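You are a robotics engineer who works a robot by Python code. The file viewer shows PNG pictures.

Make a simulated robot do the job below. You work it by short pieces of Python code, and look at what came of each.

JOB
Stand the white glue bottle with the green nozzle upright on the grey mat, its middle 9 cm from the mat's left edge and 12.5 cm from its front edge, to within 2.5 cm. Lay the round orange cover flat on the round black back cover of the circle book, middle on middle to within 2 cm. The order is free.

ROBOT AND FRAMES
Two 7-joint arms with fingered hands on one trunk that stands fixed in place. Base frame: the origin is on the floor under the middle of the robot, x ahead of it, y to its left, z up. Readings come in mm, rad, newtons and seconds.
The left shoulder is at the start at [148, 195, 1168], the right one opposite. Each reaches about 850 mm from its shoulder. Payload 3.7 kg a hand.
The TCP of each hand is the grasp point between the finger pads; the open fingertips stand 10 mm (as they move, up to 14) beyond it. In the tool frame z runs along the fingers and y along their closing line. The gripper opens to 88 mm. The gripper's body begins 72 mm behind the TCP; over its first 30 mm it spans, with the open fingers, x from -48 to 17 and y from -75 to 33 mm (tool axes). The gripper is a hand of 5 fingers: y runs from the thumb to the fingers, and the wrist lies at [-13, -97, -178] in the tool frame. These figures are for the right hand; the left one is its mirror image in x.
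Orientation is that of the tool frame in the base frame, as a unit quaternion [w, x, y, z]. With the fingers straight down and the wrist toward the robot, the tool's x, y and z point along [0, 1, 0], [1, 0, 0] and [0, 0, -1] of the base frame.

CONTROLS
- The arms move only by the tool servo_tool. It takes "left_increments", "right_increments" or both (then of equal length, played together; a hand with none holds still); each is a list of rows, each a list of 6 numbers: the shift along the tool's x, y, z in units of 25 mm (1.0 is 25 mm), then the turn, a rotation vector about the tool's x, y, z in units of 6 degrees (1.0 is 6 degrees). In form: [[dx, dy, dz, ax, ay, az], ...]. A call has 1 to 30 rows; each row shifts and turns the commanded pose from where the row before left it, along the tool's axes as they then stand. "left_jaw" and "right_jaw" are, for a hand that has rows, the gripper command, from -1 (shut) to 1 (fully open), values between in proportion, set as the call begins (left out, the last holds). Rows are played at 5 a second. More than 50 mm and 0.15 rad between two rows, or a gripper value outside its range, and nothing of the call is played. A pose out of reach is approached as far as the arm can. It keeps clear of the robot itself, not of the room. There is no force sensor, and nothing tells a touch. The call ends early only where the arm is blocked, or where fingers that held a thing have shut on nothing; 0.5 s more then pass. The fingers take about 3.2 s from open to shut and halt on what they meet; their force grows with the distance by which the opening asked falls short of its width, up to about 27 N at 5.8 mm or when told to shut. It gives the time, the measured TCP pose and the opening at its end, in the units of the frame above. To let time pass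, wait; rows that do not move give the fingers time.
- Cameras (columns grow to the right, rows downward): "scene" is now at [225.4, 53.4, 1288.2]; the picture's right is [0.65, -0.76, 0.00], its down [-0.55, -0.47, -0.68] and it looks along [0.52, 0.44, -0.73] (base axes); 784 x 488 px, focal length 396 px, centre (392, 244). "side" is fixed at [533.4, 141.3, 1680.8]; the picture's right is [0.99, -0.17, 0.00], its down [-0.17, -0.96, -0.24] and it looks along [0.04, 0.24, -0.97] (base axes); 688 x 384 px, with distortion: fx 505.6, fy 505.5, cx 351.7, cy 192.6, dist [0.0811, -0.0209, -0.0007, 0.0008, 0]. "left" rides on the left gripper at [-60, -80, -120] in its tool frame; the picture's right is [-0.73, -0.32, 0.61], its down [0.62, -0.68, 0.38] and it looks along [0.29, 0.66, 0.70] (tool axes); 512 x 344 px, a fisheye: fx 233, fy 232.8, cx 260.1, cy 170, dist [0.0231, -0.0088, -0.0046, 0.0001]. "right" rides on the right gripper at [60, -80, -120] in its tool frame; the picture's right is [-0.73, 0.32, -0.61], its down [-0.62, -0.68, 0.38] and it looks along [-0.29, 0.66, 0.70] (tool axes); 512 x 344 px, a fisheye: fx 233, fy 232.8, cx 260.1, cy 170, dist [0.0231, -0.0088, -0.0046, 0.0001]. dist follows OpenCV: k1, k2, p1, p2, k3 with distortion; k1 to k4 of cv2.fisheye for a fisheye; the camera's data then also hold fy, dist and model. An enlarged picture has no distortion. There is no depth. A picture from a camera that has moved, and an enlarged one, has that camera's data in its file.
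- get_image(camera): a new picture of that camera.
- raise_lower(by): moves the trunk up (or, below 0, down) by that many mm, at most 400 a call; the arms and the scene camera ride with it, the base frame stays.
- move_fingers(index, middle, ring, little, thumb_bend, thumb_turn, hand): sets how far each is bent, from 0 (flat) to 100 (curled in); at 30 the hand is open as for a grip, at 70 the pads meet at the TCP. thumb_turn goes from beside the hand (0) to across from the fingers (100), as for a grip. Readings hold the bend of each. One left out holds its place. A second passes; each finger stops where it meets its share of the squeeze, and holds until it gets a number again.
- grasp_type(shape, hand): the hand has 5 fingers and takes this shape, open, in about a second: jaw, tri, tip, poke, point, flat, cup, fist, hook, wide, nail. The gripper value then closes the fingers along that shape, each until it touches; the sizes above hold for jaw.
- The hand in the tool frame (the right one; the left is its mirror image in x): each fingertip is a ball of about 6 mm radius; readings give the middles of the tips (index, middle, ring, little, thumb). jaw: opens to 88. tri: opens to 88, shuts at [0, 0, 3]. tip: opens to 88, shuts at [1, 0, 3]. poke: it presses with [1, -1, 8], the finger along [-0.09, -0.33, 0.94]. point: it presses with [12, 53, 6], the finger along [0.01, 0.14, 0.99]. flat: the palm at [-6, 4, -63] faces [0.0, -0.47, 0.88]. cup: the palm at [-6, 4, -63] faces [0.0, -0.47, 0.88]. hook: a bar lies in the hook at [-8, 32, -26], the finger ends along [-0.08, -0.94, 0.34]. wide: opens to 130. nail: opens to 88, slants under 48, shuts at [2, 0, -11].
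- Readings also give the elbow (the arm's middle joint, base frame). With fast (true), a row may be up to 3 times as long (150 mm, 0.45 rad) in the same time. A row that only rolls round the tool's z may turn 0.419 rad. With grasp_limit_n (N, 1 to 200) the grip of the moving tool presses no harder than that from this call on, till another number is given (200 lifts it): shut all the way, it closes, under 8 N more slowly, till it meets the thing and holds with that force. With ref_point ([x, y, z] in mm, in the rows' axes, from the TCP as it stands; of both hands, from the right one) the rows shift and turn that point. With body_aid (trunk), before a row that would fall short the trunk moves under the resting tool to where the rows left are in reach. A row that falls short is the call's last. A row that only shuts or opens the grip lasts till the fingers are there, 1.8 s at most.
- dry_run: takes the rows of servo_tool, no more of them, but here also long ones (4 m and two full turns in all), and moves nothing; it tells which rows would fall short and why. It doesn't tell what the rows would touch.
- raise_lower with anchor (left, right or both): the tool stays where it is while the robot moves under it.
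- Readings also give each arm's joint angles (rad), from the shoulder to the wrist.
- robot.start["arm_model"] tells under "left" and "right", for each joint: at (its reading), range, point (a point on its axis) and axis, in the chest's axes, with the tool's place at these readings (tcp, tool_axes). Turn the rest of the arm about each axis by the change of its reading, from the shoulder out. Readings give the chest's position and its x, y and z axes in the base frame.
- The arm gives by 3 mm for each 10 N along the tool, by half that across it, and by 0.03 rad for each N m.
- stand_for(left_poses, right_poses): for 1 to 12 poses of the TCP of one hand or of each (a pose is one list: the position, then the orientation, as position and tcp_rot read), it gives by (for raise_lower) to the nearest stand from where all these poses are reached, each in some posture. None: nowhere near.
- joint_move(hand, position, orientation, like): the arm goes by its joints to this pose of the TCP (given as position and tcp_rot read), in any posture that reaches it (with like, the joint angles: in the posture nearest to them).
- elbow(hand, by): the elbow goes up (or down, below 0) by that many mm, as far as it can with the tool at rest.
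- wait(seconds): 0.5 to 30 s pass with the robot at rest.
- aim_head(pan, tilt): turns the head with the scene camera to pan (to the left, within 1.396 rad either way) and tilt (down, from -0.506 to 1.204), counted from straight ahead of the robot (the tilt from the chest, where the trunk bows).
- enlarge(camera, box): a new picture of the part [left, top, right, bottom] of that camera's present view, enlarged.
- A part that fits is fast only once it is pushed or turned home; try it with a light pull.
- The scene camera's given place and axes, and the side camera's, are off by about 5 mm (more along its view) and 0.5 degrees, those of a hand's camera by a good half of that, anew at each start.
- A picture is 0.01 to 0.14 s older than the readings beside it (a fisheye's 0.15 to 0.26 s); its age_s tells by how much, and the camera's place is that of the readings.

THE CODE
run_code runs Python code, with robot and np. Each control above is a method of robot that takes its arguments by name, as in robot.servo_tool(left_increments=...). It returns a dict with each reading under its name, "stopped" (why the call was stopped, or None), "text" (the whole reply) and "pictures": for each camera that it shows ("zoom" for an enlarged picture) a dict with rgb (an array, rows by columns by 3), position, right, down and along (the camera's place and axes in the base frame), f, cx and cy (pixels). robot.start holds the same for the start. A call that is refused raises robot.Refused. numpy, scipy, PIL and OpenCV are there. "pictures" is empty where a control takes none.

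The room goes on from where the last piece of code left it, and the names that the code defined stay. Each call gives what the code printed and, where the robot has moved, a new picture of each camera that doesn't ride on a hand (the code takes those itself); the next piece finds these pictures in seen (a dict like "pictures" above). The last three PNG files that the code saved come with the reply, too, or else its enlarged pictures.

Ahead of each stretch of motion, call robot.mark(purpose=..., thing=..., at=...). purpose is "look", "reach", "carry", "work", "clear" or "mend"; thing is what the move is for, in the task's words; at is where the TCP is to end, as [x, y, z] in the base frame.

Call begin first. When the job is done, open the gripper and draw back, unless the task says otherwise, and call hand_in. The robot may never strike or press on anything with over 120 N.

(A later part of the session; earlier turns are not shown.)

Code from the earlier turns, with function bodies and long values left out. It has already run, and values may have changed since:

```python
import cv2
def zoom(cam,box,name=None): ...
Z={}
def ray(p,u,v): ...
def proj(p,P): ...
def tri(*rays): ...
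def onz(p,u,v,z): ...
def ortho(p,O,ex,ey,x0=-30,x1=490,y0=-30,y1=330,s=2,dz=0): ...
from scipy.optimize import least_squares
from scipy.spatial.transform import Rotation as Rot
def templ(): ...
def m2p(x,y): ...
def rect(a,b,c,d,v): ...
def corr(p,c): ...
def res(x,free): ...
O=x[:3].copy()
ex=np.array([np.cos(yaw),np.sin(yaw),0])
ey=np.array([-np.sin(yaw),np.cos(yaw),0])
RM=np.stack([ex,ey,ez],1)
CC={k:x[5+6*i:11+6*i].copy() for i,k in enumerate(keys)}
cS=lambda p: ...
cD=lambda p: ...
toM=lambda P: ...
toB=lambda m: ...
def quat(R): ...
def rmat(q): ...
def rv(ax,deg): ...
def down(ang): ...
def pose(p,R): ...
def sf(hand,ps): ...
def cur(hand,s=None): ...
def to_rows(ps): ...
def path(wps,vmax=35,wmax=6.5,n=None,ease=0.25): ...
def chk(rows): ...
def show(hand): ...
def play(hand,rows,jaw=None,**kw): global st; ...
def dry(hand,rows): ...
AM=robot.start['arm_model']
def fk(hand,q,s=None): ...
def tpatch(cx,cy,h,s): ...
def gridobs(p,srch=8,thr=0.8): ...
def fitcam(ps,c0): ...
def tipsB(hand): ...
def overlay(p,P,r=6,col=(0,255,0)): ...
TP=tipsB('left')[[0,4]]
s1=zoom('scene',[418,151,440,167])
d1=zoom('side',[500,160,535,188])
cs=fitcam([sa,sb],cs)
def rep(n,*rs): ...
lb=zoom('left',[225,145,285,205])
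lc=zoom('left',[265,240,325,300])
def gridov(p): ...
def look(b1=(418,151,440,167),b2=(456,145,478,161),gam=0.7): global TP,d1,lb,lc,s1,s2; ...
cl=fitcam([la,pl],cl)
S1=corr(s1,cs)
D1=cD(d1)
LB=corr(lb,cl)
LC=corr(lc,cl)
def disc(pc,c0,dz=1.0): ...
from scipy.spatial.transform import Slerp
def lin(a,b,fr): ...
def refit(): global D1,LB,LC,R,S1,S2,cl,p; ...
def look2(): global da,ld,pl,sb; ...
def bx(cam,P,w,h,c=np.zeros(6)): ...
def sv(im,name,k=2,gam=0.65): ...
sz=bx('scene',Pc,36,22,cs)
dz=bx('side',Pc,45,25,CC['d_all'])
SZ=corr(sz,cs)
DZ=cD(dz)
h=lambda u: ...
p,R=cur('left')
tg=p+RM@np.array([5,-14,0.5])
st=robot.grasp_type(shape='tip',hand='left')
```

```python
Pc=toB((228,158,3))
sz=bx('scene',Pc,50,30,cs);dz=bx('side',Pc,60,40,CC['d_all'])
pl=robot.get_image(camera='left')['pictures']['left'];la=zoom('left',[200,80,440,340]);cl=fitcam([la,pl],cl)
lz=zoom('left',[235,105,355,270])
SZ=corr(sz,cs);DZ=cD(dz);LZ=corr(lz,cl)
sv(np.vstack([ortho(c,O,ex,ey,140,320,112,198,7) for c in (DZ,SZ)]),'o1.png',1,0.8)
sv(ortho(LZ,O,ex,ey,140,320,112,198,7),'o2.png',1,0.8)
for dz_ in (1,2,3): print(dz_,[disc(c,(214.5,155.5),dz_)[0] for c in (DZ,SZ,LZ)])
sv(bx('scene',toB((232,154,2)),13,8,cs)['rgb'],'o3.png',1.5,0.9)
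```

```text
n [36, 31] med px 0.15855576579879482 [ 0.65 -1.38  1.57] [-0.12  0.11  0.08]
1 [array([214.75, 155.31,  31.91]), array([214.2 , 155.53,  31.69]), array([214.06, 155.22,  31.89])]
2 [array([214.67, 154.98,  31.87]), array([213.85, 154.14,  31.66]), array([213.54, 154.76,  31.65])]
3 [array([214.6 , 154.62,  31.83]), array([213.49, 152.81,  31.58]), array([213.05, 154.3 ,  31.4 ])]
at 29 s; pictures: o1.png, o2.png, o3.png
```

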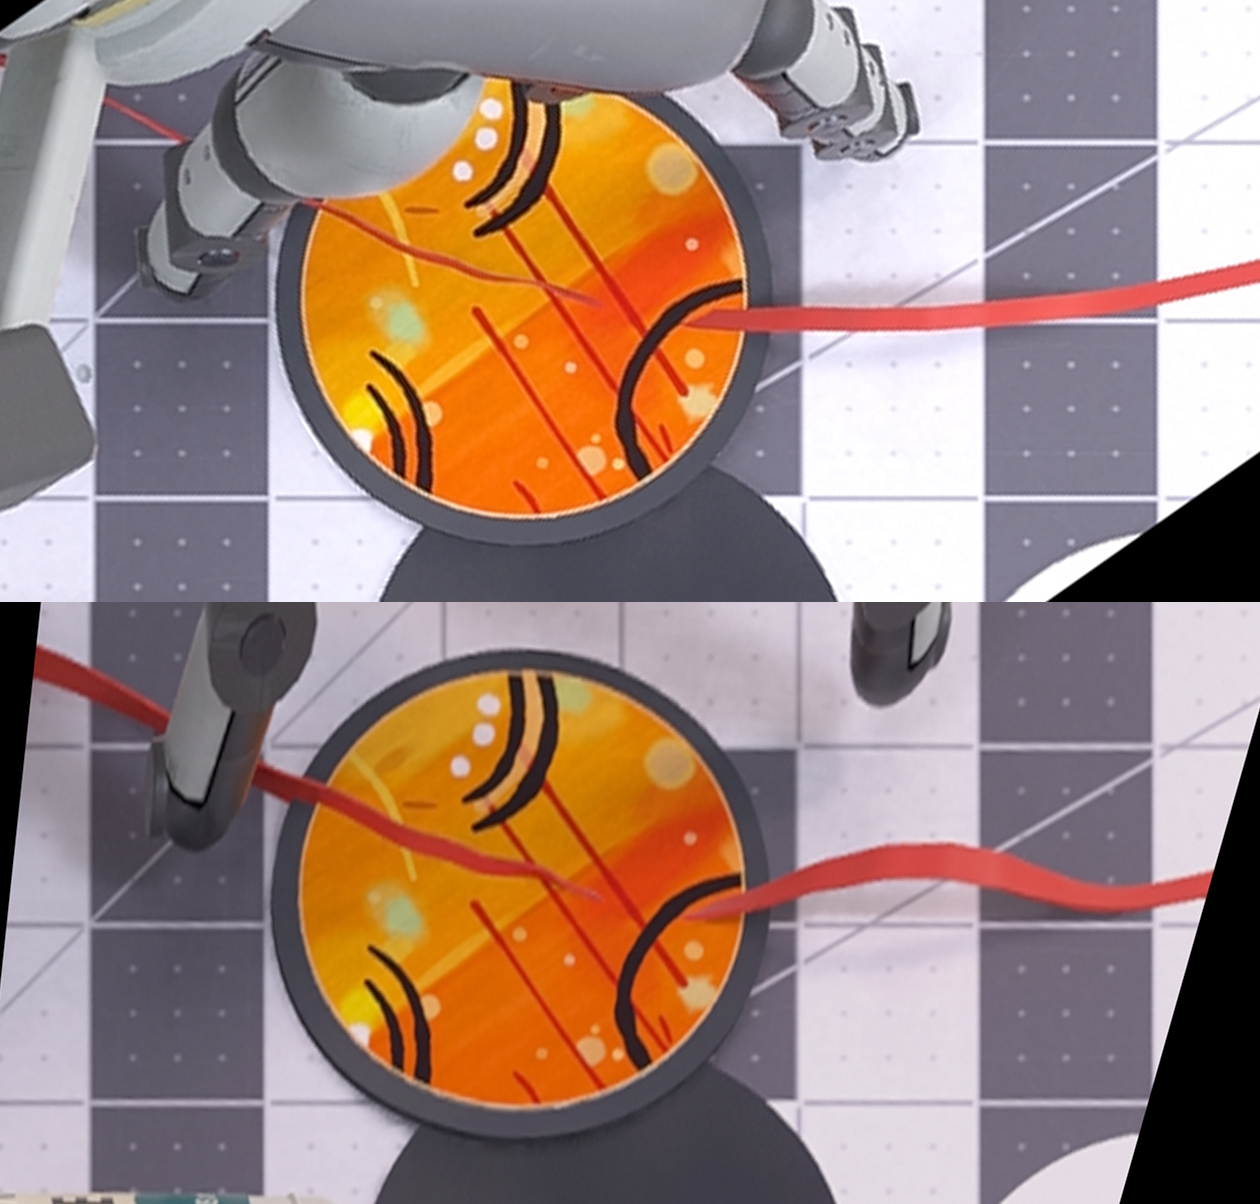

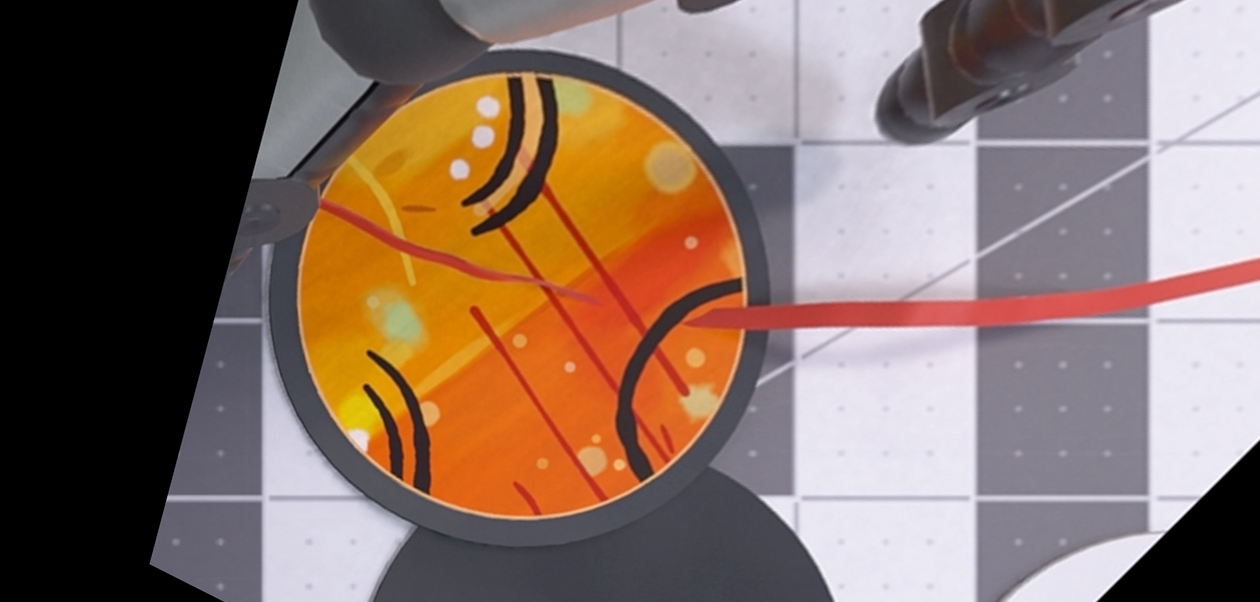

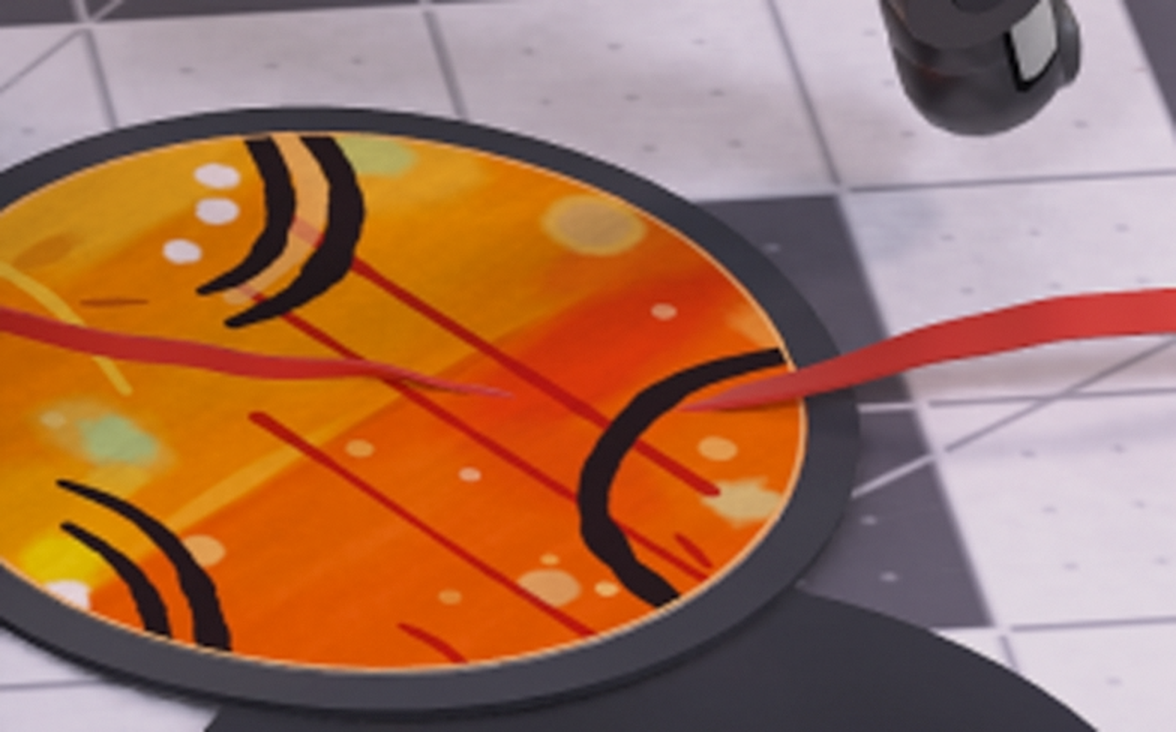

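```python
def ik(hand,p,R,q0,w=0.5):
    rg=np.array(AM[hand]['range']);q0=np.clip(q0,rg[:,0]+0.021,rg[:,1]-0.021)
    def r(q):
        a,B,_=fk(hand,q);return np.r_[a-p,200*Rot.from_matrix(B.T@R).as_rotvec(),w*(q-q0)]
    so=least_squares(r,q0,bounds=(rg[:,0]+0.02,rg[:,1]-0.02));return so.x,np.linalg.norm(so.fun[:6])
def ikpath(hand,ps,q=None):
    q=np.array(st[hand+'_joint angles']) if q is None else q;out=[]
    for p,R in ps:
        q,e=ik(hand,p,R,q);out.append((q,e,toM(fk(hand,q)[2][[3,4,5]])))
    return out
print(toM(cur('right')[0]))
for az in (45,55,65):
    for b in (30,40):
        Rr=down(az)@rv([1,0,0],-b)
        ps=path([cur('right'),(toB((216,131,9)),Rr)])
        q,e,pts=ikpath('right',ps)[-1]
        print(az,b,RM.T@Rr[:,2],q,round(e,1),pts.round().tolist(),sf('right',[ps[-1]]))
RL=down(-59.5)
for t in (0,10,15):
    Rl=RL@rv([0,1,0],-t);q,e=ik('left',toB((216.5,164.5,7)),Rl,st['left_joint angles']);print(t,RM.T@Rl[:,2],q,e,sf('left',[(toB((216.5,164.5,7)),Rl)]))
```

```text
[ 317.49 -239.29   75.48]
45 30 [-0.    0.5  -0.87] [ 1.81 -0.26 -1.49  0.86 -2.84  0.43 -2.22] 0.7 [[306.0, -336.0, 167.0], [299.0, -237.0, 142.0], [229.0, -41.0, 115.0]] 0.0
45 40 [-0.    0.64 -0.77] [ 1.48 -0.33 -0.89  0.87 -2.84  0.29 -2.98] 11.3 [[259.0, -362.0, 95.0], [262.0, -262.0, 73.0], [242.0, -54.0, 84.0]] 0.0
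55 30 [-0.09  0.49 -0.87] [ 2.   -0.26 -1.84  0.79 -2.52  0.15 -2.18] 0.0 [[317.0, -325.0, 210.0], [317.0, -227.0, 179.0], [258.0, -37.0, 115.0]] None
55 40 [-0.11  0.63 -0.77] [ 1.65 -0.23 -1.23  0.83 -2.47  0.15 -2.98] 0.0 [[300.0, -356.0, 126.0], [302.0, -257.0, 98.0], [261.0, -52.0, 83.0]] None
65 30 [-0.17  0.47 -0.87] [ 2.14 -0.38 -2.35  0.62 -2.23 -0.23 -2.  ] 0.0 [[292.0, -307.0, 244.0], [307.0, -211.0, 213.0], [287.0, -27.0, 115.0]] None
65 40 [-0.22  0.6  -0.77] [ 1.9  -0.25 -1.77  0.66 -2.75 -0.19 -2.14] 0.0 [[315.0, -332.0, 185.0], [328.0, -237.0, 150.0], [292.0, -42.0, 83.0]] None
0 [ 0.  0. -1.] [-0.97  2.3   1.29  0.95  2.36 -0.96 -1.23] 0.003289014498396496 0.0
10 [-0.04 -0.17 -0.98] [-1.03  2.44  1.34  0.63  2.46 -1.23 -1.28] 0.007281648296233933 None
15 [-0.06 -0.25 -0.97] [-1.1   2.55  1.57  0.4   2.32 -1.41 -1.28] 2.4184811760954696 None
at 34 s; pictures: scene, side
```

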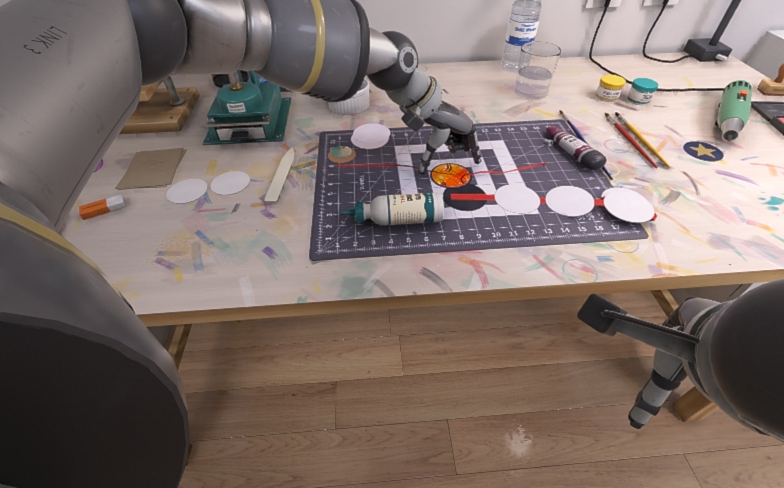

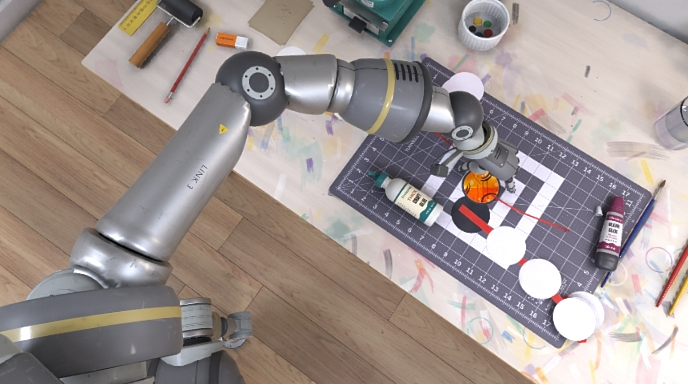

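```python
PK=np.array([1,-1,2.])  # poke ball centre in tool (approx)
def rp(ballM,R): return (toB(ballM)-R@PK,R)
for az,b in ((45,30),(45,35),(40,32),(35,35)):
    Rr=down(az)@rv([1,0,0],-b)
    Rm=Rot.from_matrix([cur('right')[1],Rr]).mean([0.35,0.65]).as_matrix()
    ps=path([cur('right'),(toB((250,10,80)),Rm),rp((218,133,20),Rr)])
    ps+= [rp((218,134,7),Rr),rp((224,106,7),Rr),rp((230,79,7),Rr)]
    print(az,b);dry('right',to_rows(ps))
```

```text
45 30
right hand would fall short: row 19, 20 (row 19: joint 5 at its end (1 is at the shoulder); short by 12.0 mm and 0.0 rad; another posture of the arm reaches the last pose; with body_aid the robot looks for a place from which the rows are in reach)
right fingertips at the last pose, as now bent (base frame): [[789.0, 299.0, 798.0], [800.0, 291.0, 798.0], [808.0, 280.0, 800.0], [811.0, 263.0, 813.0], [731.0, 235.0, 749.0]]
45 35
right hand would fall short: row 13, 14, 15, 16, 17, 18, 19, 20 (row 13: joint 5 at its end (1 is at the shoulder); short by 4.0 mm and 0.017 rad; another posture of the arm reaches the last pose; with body_aid the robot looks for a place from which the rows are in reach)
right fingertips at the last pose, as now bent (base frame): [[787.0, 298.0, 802.0], [798.0, 289.0, 801.0], [806.0, 278.0, 804.0], [808.0, 261.0, 816.0], [733.0, 237.0, 745.0]]
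40 32
right hand would fall short: row 15, 16, 17, 18, 19, 20 (row 15: joint 5 at its end (1 is at the shoulder); short by 7.0 mm and 0.017 rad; another posture of the arm reaches the last pose; with body_aid the robot looks for a place from which the rows are in reach)
right fingertips at the last pose, as now bent (base frame): [[791.0, 296.0, 799.0], [801.0, 286.0, 799.0], [809.0, 275.0, 802.0], [809.0, 258.0, 814.0], [729.0, 238.0, 747.0]]
35 35
right hand would fall short: row 15, 16, 17, 18, 19, 20 (row 15: joint 5 at its end (1 is at the shoulder); short by 11.0 mm and 0.017 rad; another posture of the arm reaches the last pose; with body_aid the robot looks for a place from which the rows are in reach)
right fingertips at the last pose, as now bent (base frame): [[792.0, 293.0, 802.0], [801.0, 282.0, 801.0], [808.0, 269.0, 804.0], [807.0, 253.0, 816.0], [728.0, 242.0, 746.0]]
at 37 s; pictures: scene, side
```

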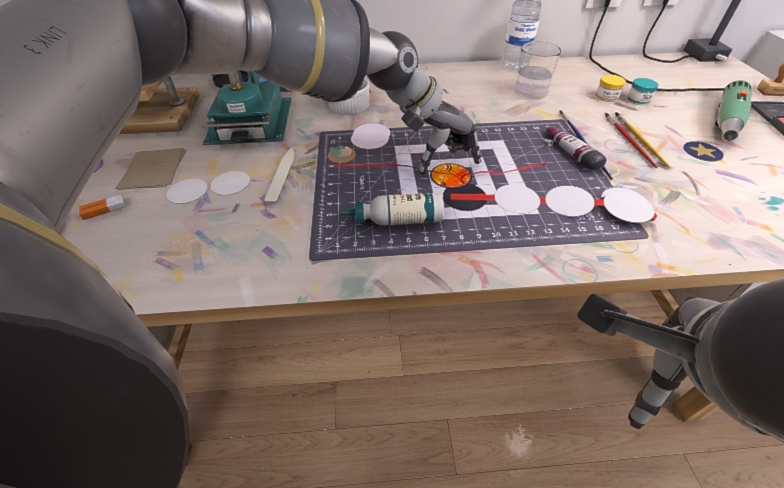

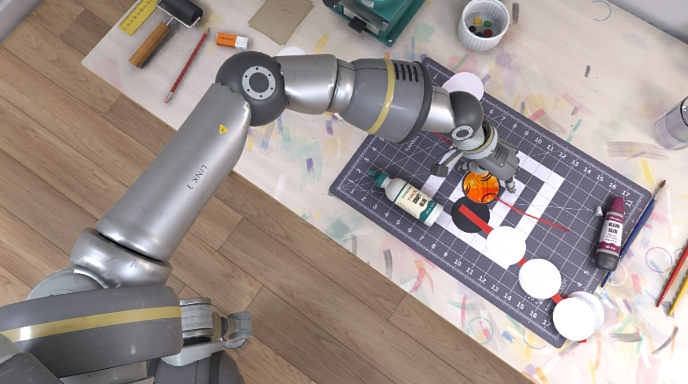

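```python
for az,b,az2,b2 in ((45,30,50,27),(48,30,52,28),(50,32,55,30),(50,35,57,32),(52,33,52,30)):
    Rr=down(az)@rv([1,0,0],-b);Rr2=down(az2)@rv([1,0,0],-b2)
    Rm=Rot.from_matrix([cur('right')[1],Rr]).mean([0.35,0.65]).as_matrix()
    ps=path([cur('right'),(toB((250,10,80)),Rm),rp((218,132,20),Rr)])
    ps+= lin(rp((218,132,7),Rr),rp((230,74,7),Rr2),[.25,.5,.75,1])
    print(az,b,az2,b2,robot.dry_run(right_increments=to_rows(ps))['text'].split('\n')[0])
```

```text
45 30 50 27 every row is in reach
48 30 52 28 every row is in reach
50 32 55 30 every row is in reach
50 35 57 32 right hand would fall short: row 14 (row 14: joint 5 at its end (1 is at the shoulder); short by 16.0 mm and 0.035 rad; another posture of the arm reaches the last pose; with body_aid the robot looks for a place from which the rows are in reach)
52 33 52 30 every row is in reach
at 39 s; pictures: scene, side
```

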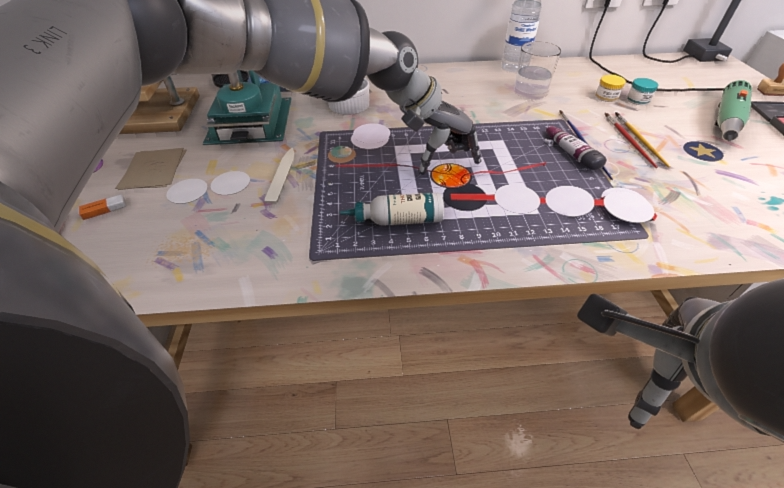

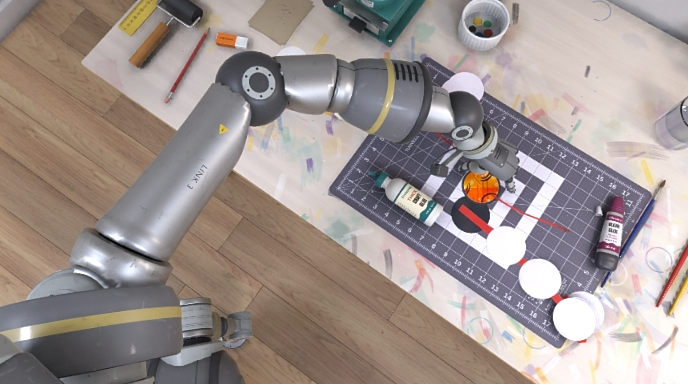

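```python
Rr=down(50)@rv([1,0,0],-30)
robot.mark(purpose='reach',thing='round orange cover',at=[float(v) for v in rp((218,132,7),Rr)[0]])
st=robot.grasp_type(shape='poke',hand='right');show('right');show('left')
sz=bx('scene',Pc,50,30,cs);dz=bx('side',Pc,60,40,CC['d_all']);lz=zoom('left',[235,105,355,270]);lz2=zoom('left',[235,250,330,344])
SZ=corr(sz,cs);DZ=cD(dz);LZ=corr(lz,cl)
sv(np.vstack([ortho(c,O,ex,ey,140,320,112,198,7) for c in (DZ,SZ)]),'o1.png',1,0.8)
sv(ortho(corr(lz2,cl),O,ex,ey,140,320,112,198,7),'o2.png',1,0.8)
sv(robot.get_image(camera='right')['pictures']['right']['rgb'],'o3.png',2,0.8)
```

```text
t 41.1 stopped None M [ 317.42 -239.36   75.48] open 0.0 bend [70.0, 90.0, 91.0, 92.0, 100.0, 93.0]
 axes M [[-0.707, 0.707, -0.004], [0.707, 0.707, -0.001], [0.002, -0.004, -1.0]]
 q [1.962, 0.534, -1.449, 2.306, -2.419, 1.791, -1.522] elbow [524.9, -341.0, 981.2]
 tips tool [[0.9, 2.7, 3.0], [-6.6, -2.5, -35.0], [-20.3, -6.2, -40.5], [-31.2, -6.7, -46.4], [10.6, 1.8, -31.4]]
 tips M [[318.7, -236.8, 72.5], [320.2, -245.7, 110.5], [327.3, -257.9, 116.1], [334.6, -266.0, 122.0], [311.1, -230.5, 106.8]]
t 41.1 stopped None M [216.63 168.42  11.68] open 80.2 bend [31.0, 93.0, 95.0, 96.0, 35.0, 97.0]
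 axes M [[-0.192, 0.981, 0.002], [0.981, 0.192, 0.013], [0.012, 0.005, -1.0]]
 q [-0.822, 2.213, 1.08, 1.225, 2.152, -0.588, -0.602] elbow [452.7, 445.4, 1062.4]
 tips tool [[-0.2, 48.0, 1.1], [8.6, -3.3, -39.0], [21.6, -6.2, -46.5], [31.1, -6.4, -51.7], [-0.1, -50.5, 0.9]]
 tips M [[263.8, 177.4, 11.2], [211.3, 176.0, 50.7], [205.9, 188.2, 58.2], [203.8, 197.5, 63.4], [167.1, 158.6, 10.1]]
at 43 s; pictures: scene, side, o1.png, o2.png, o3.png
```

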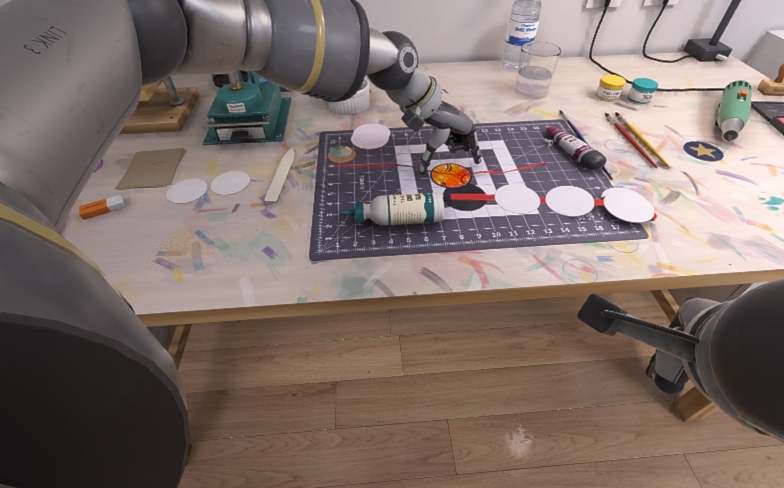

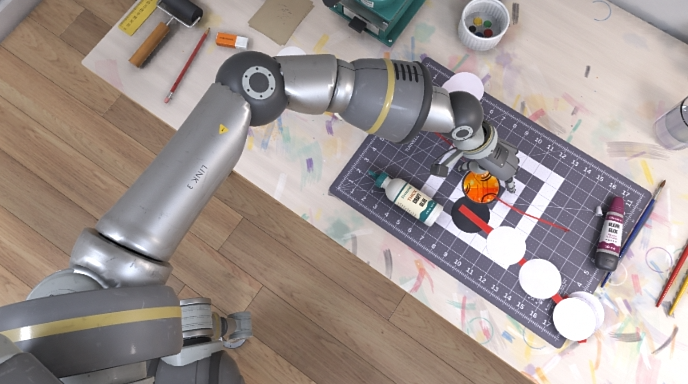

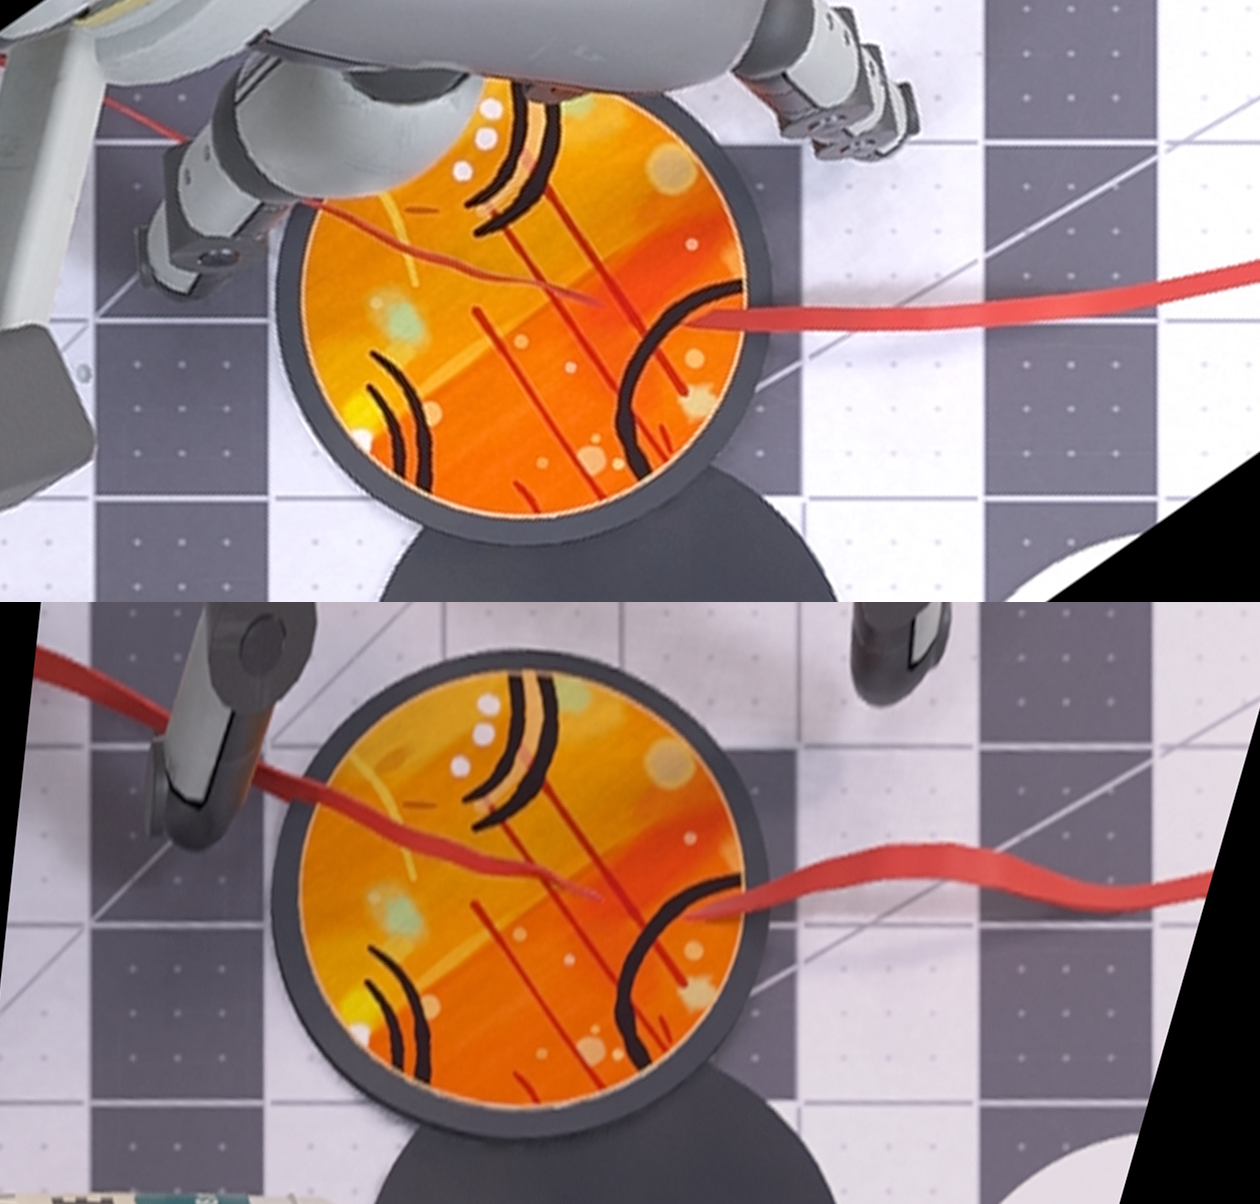

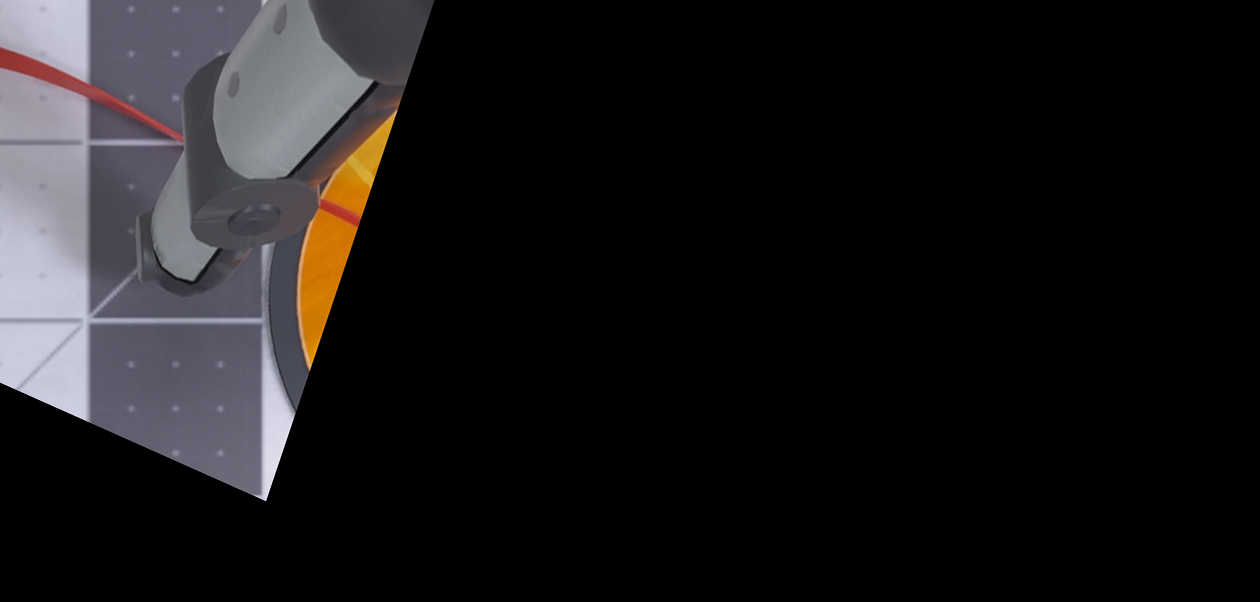

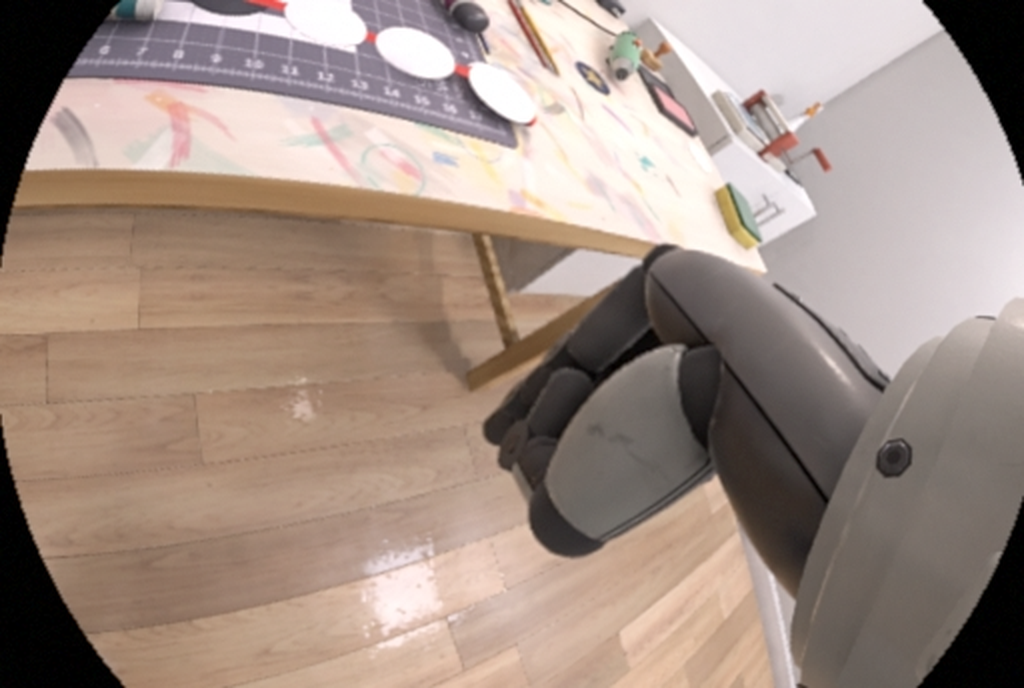

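```python
PK=np.array([0.9,2.7,3.0])
RL=down(-60.2)@rv([1,0,0],-0.4)
Rm=Rot.from_matrix([cur('right')[1],Rr]).mean([0.35,0.65]).as_matrix()
pr=path([cur('right'),(toB((250,10,80)),Rm),rp((220,124,22),Rr)])
n=len(pr)-1
p,R=cur('left');e=toB((215.7,165.5,18))
sl=Slerp([0,1],Rot.from_matrix([R,RL]))
pL=[]
for i in range(n+1):
    u=min(1,i/11);f=u*u*(3-2*u);q=p+(e-p)*f;q[2]=p[2]+(e[2]-p[2])*min(1,i/4)+2*np.sin(np.pi*u)
    pL.append((q,sl(f).as_matrix()))
rl,rr=to_rows(pL),to_rows(pr);chk(rl);chk(rr)
t=robot.dry_run(left_increments=rl,right_increments=rr)['text'];print(t)
if t.startswith('every'):
    st=robot.servo_tool(left_increments=rl,right_increments=rr);show('left');show('right')
    look()
```

```text
rows 16 max mm 2.143917320902404 max rad 0.06231075626830761
rows 16 max mm 30.72703473181554 max rad 0.08062522667067154
every row is in reach
left fingertips at the last pose, as now bent (base frame): [[835.0, 295.0, 781.0], [817.0, 344.0, 822.0], [827.0, 353.0, 829.0], [834.0, 358.0, 835.0], [786.0, 380.0, 782.0]]
right fingertips at the last pose, as now bent (base frame): [[782.0, 303.0, 787.0], [775.0, 280.0, 821.0], [782.0, 266.0, 826.0], [787.0, 257.0, 830.0], [767.0, 289.0, 818.0]]
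t 48.3 stopped None M [215.15 165.66  19.98] open 80.2 bend [31.0, 93.0, 95.0, 96.0, 35.0, 97.0]
 axes M [[0.26, 0.966, 0.001], [0.966, -0.26, 0.002], [0.003, 0.001, -1.0]]
 q [-0.951, 2.3, 1.3, 0.942, 2.361, -0.995, -1.236] elbow [474.9, 426.1, 1039.5]
 tips tool [[-0.2, 48.0, 1.1], [8.6, -3.3, -39.0], [21.6, -6.2, -46.5], [31.1, -6.4, -51.7], [-0.1, -50.5, 0.9]]
 tips M [[261.4, 153.0, 19.0], [214.1, 174.8, 59.0], [214.7, 188.1, 66.5], [216.9, 197.3, 71.7], [166.4, 178.7, 19.0]]
t 48.3 stopped None M [221.09 120.97  23.88] open 0.0 bend [71.0, 93.0, 95.0, 96.0, 100.0, 100.0]
 axes M [[-0.996, -0.09, 0.003], [-0.076, 0.859, 0.506], [-0.048, 0.504, -0.862]]
 q [1.932, -0.182, -1.648, 0.951, -2.714, 0.347, -2.152] elbow [536.8, -106.8, 961.8]
 tips tool [[1.8, -0.9, 1.3], [-7.0, -3.3, -38.8], [-21.1, -6.1, -45.8], [-31.4, -7.1, -52.0], [4.7, -2.1, -35.3]]
 tips M [[219.3, 120.7, 22.3], [230.2, 99.2, 55.7], [244.8, 94.6, 60.2], [255.4, 91.5, 65.0], [218.3, 101.0, 53.3]]
[0.04, 0.119, 0.247]
at 49 s; pictures: scene, side, o1.png, o2.png, o3.png
```

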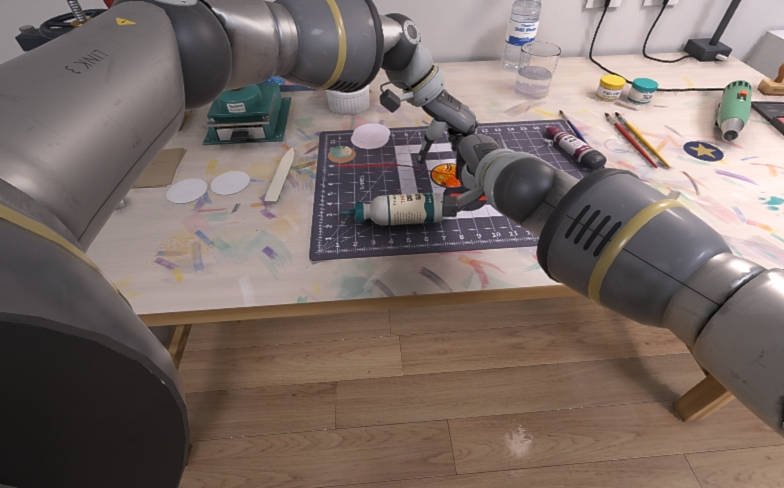

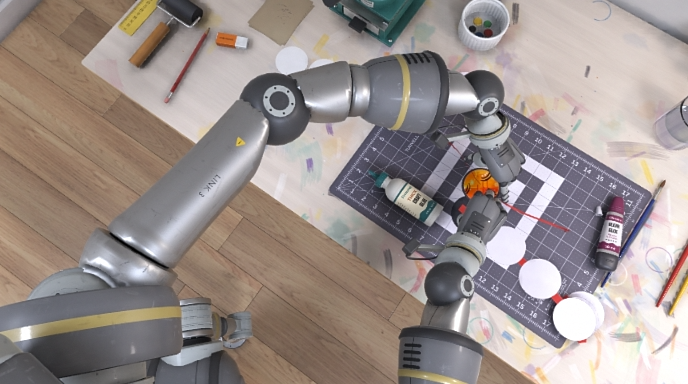

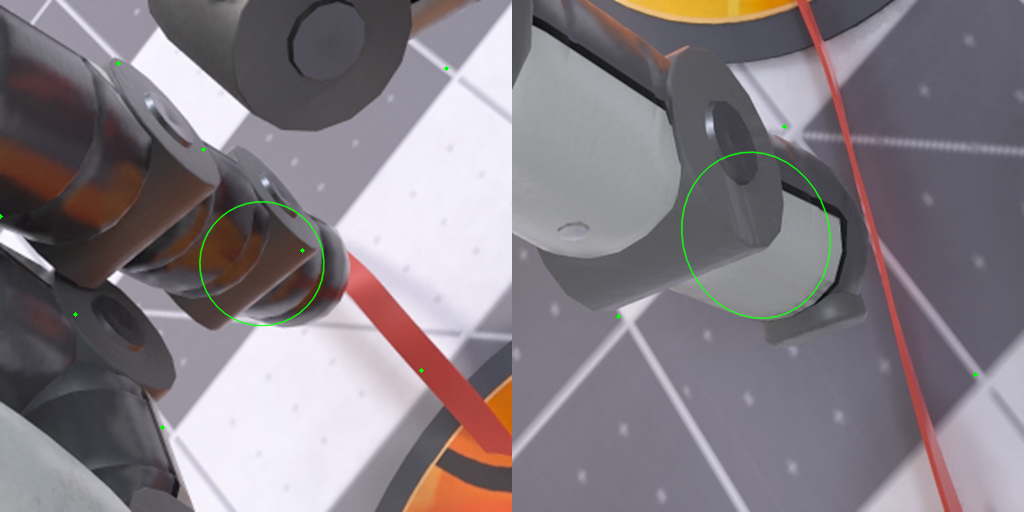

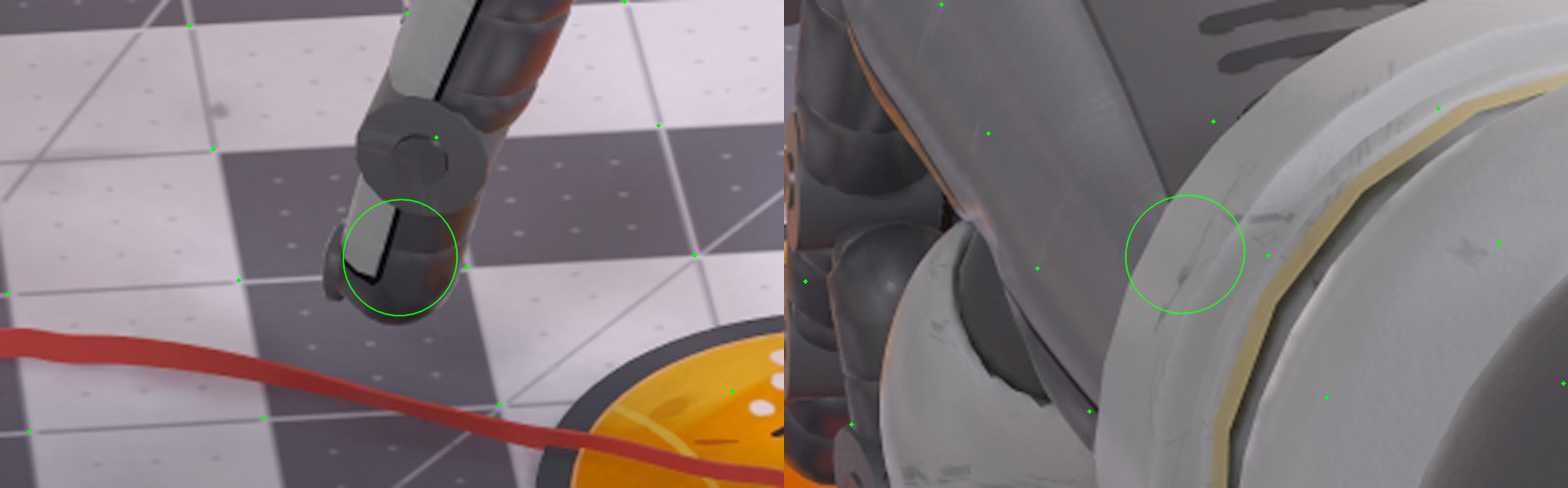

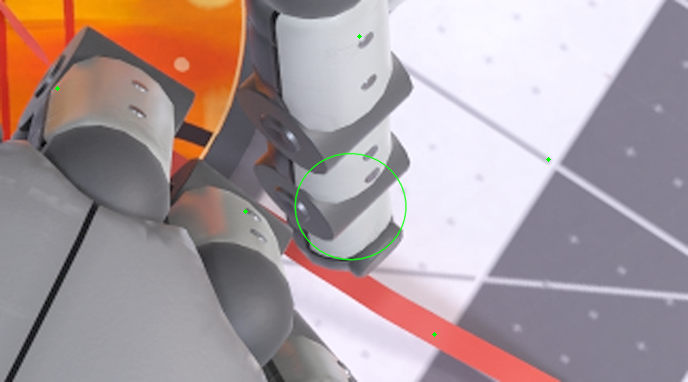

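```python
sa=zoom('scene',[305,110,655,270]);cs=fitcam([sa,zoom('scene',[370,120,470,200])],cs)
CC['d_all']=fitcam([Z['d_L'],Z['d_M'],Z['d_R'],Z['d_or']],CC['d_all'])
refit()
rep('index ball',ray(D1,348,212),ray(LB,290,268))
rep('thumb ball',ray(S1,400,264),ray(LC,783-512,240))
pr_=robot.get_image(camera='right')['pictures']['right'];pl=robot.get_image(camera='left')['pictures']['left']
sv(np.hstack([pl['rgb'],pr_['rgb']]),'o1.png',1.7,0.8)
RT=tipsB('right')[0]
a=bx('left',RT,45,45,cl);b=bx('right',RT,45,45);c=bx('scene',RT,14,9,cs)
sv(np.hstack([overlay(corr(a,cl),RT),overlay(b,RT)]),'o2.png',1.5,0.7)
d=bx('side',toB((230,145,40)),45,28,CC['d_all'])
sv(np.hstack([overlay(corr(c,cs),RT),cv2.copyMakeBorder(d['rgb'],0,106,0,0,0)]),'o3.png',1,0.7)
```

```text
n [41, 26] med px 0.18685307854127586 [-2.81 -2.7   1.87] [0.52 0.38 0.02]
n [58, 72, 50, 41] med px 0.07359522134089502 [-1.48  2.7  -6.57] [-0.34  0.23  0.04]
n [26, 20] med px 0.15179842039084923 [ 0.79 -2.34  2.67] [0.05 0.04 0.17]
index ball [260.89 152.22  17.99] tool [-1.07 47.66  2.11] [0.6 0.6]
thumb ball [165.76 177.53  18.97] tool [ -1.4  -50.78   0.89] [0.4 0.4]
at 56 s; pictures: o1.png, o2.png, o3.png
```

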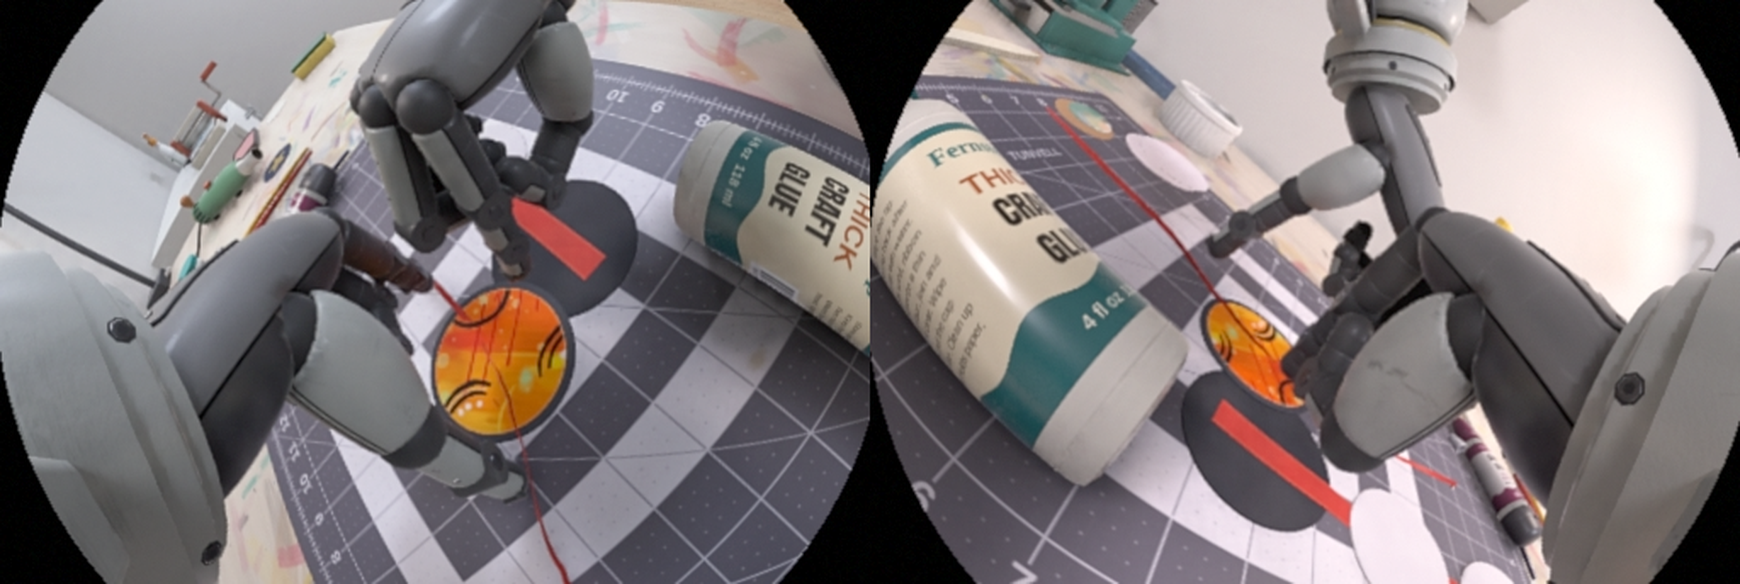

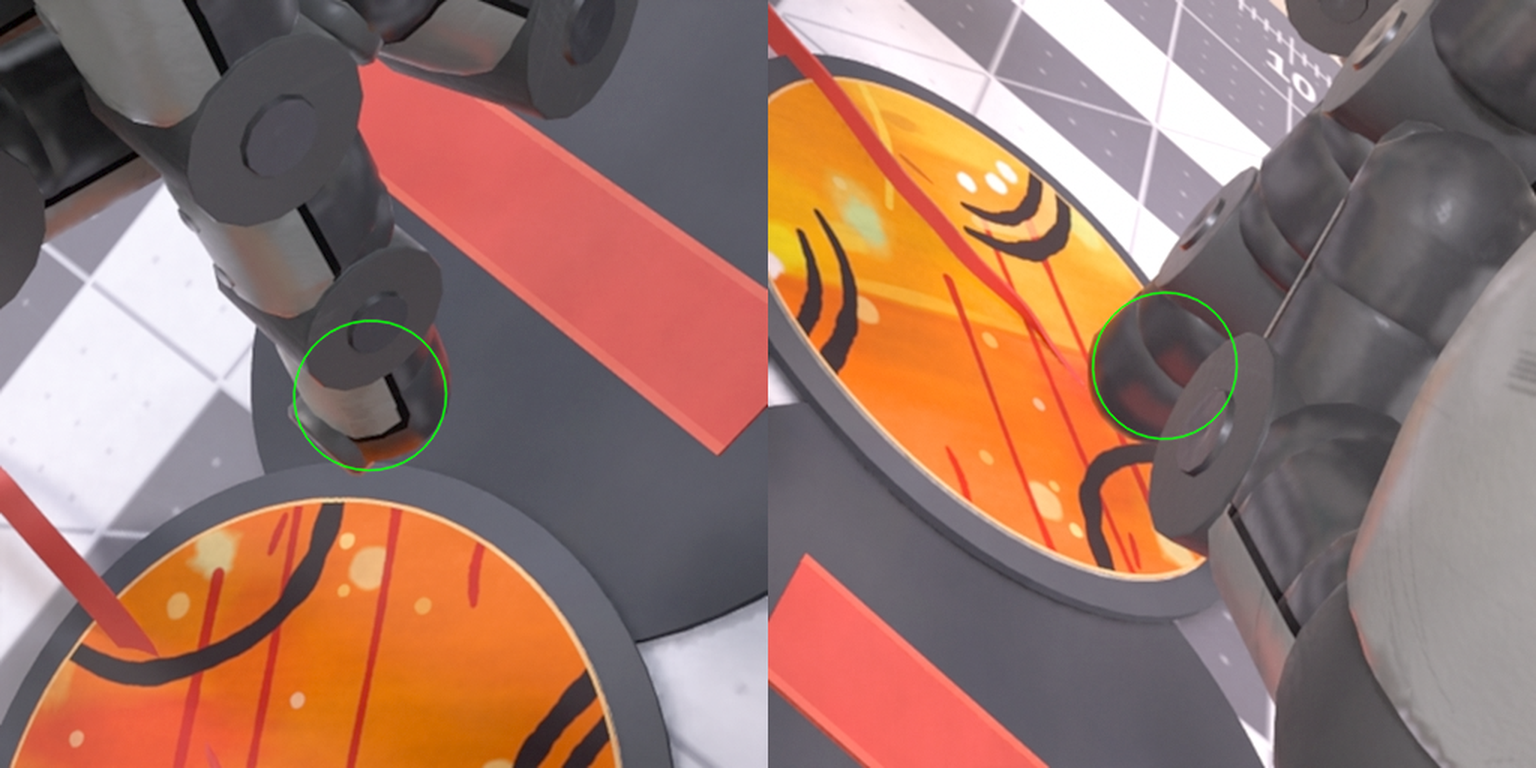

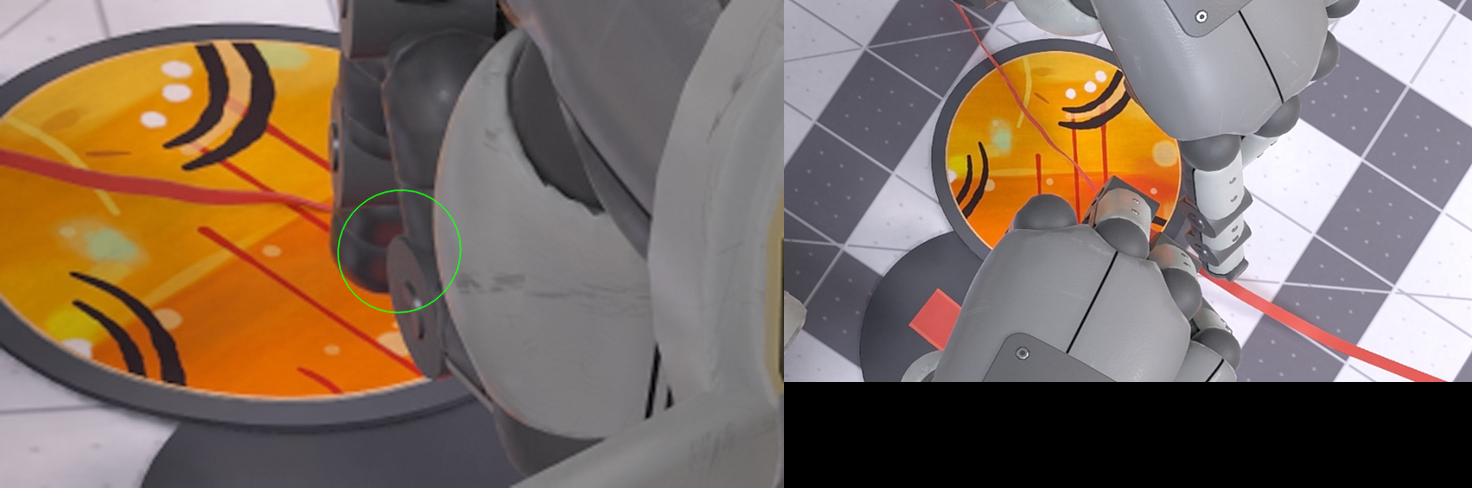

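```python
p,R=cur('left');q,Q=cur('right')
fr=[0.12,0.35,0.6,0.8,0.93,1]
tl=p+RM@np.array([0.2,0,-13.5]);tr=q+RM@np.array([-1.5,8.5,-14.5])
robot.mark(purpose='mend',thing='red ribbon caught in the round orange cover',at=[float(v) for v in tl])
pR=lin((q,Q),(tr,Q),fr)
for i,f in enumerate([0.25,0.6,0.88,1,1,1]): pR[i+1][0][:2]=(q+(tr-q)*f)[:2]
st=robot.servo_tool(left_increments=to_rows(lin((p,R),(tl,R@rv([1,0,0],-0.3)),fr)),right_increments=to_rows(pR));show('left');show('right')
def look3():
    global RT,TP,a,b,c,lb,lc,s1,d1
    RT=tipsB('right')[0];TP=tipsB('left')[[0,4]]
    a=bx('left',RT,45,45,cl);b=bx('right',RT,35,35);lb=bx('left',TP[0],30,30,cl);lc=bx('left',TP[1],30,30,cl)
    rt=bx('right',TP[1],22,22)
    sv(np.hstack([overlay(corr(a,cl),RT),overlay(b,RT)]),'o1.png',1.5,0.7)
    sv(np.hstack([lb['rgb'],lc['rgb'],rt['rgb']]),'o2.png',1,0.7)
    s1=bx('scene',TP[1],14,9,cs);d1=bx('side',toB((230,145,40)),45,28,CC['d_all'])
    sv(np.hstack([s1['rgb'],cv2.copyMakeBorder(d1['rgb'],0,106,0,0,0)]),'o3.png',1,0.7)
look3()
```

```text
t 57.9 stopped None M [215.22 163.9    6.18] open 80.2 bend [31.0, 93.0, 95.0, 96.0, 35.0, 97.0]
 axes M [[0.26, 0.966, 0.001], [0.965, -0.26, 0.013], [0.012, -0.003, -1.0]]
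 q [-0.983, 2.307, 1.311, 0.925, 2.377, -0.979, -1.265] elbow [474.5, 422.2, 1030.5]
 tips tool [[-0.2, 48.0, 1.1], [8.6, -3.3, -39.0], [21.6, -6.2, -46.5], [31.1, -6.4, -51.7], [-0.1, -50.5, 0.9]]
 tips M [[261.5, 151.2, 5.7], [213.8, 173.2, 45.1], [214.3, 186.5, 52.6], [216.5, 195.7, 57.8], [166.4, 176.9, 4.6]]
t 57.9 stopped None M [219.53 128.89  10.68] open 0.0 bend [71.0, 93.0, 95.0, 96.0, 100.0, 100.0]
 axes M [[-0.996, -0.091, 0.005], [-0.076, 0.859, 0.507], [-0.051, 0.505, -0.862]]
 q [1.874, -0.232, -1.588, 0.845, -2.676, 0.307, -2.283] elbow [529.2, -87.7, 945.5]
 tips tool [[1.8, -0.9, 1.3], [-7.0, -3.3, -38.8], [-21.1, -6.1, -45.8], [-31.4, -7.1, -52.0], [4.7, -2.1, -35.3]]
 tips M [[217.7, 128.6, 9.1], [228.7, 107.1, 42.4], [243.3, 102.5, 46.9], [254.0, 99.4, 51.7], [216.8, 108.9, 40.1]]
at 60 s; pictures: scene, side, o1.png, o2.png, o3.png
```

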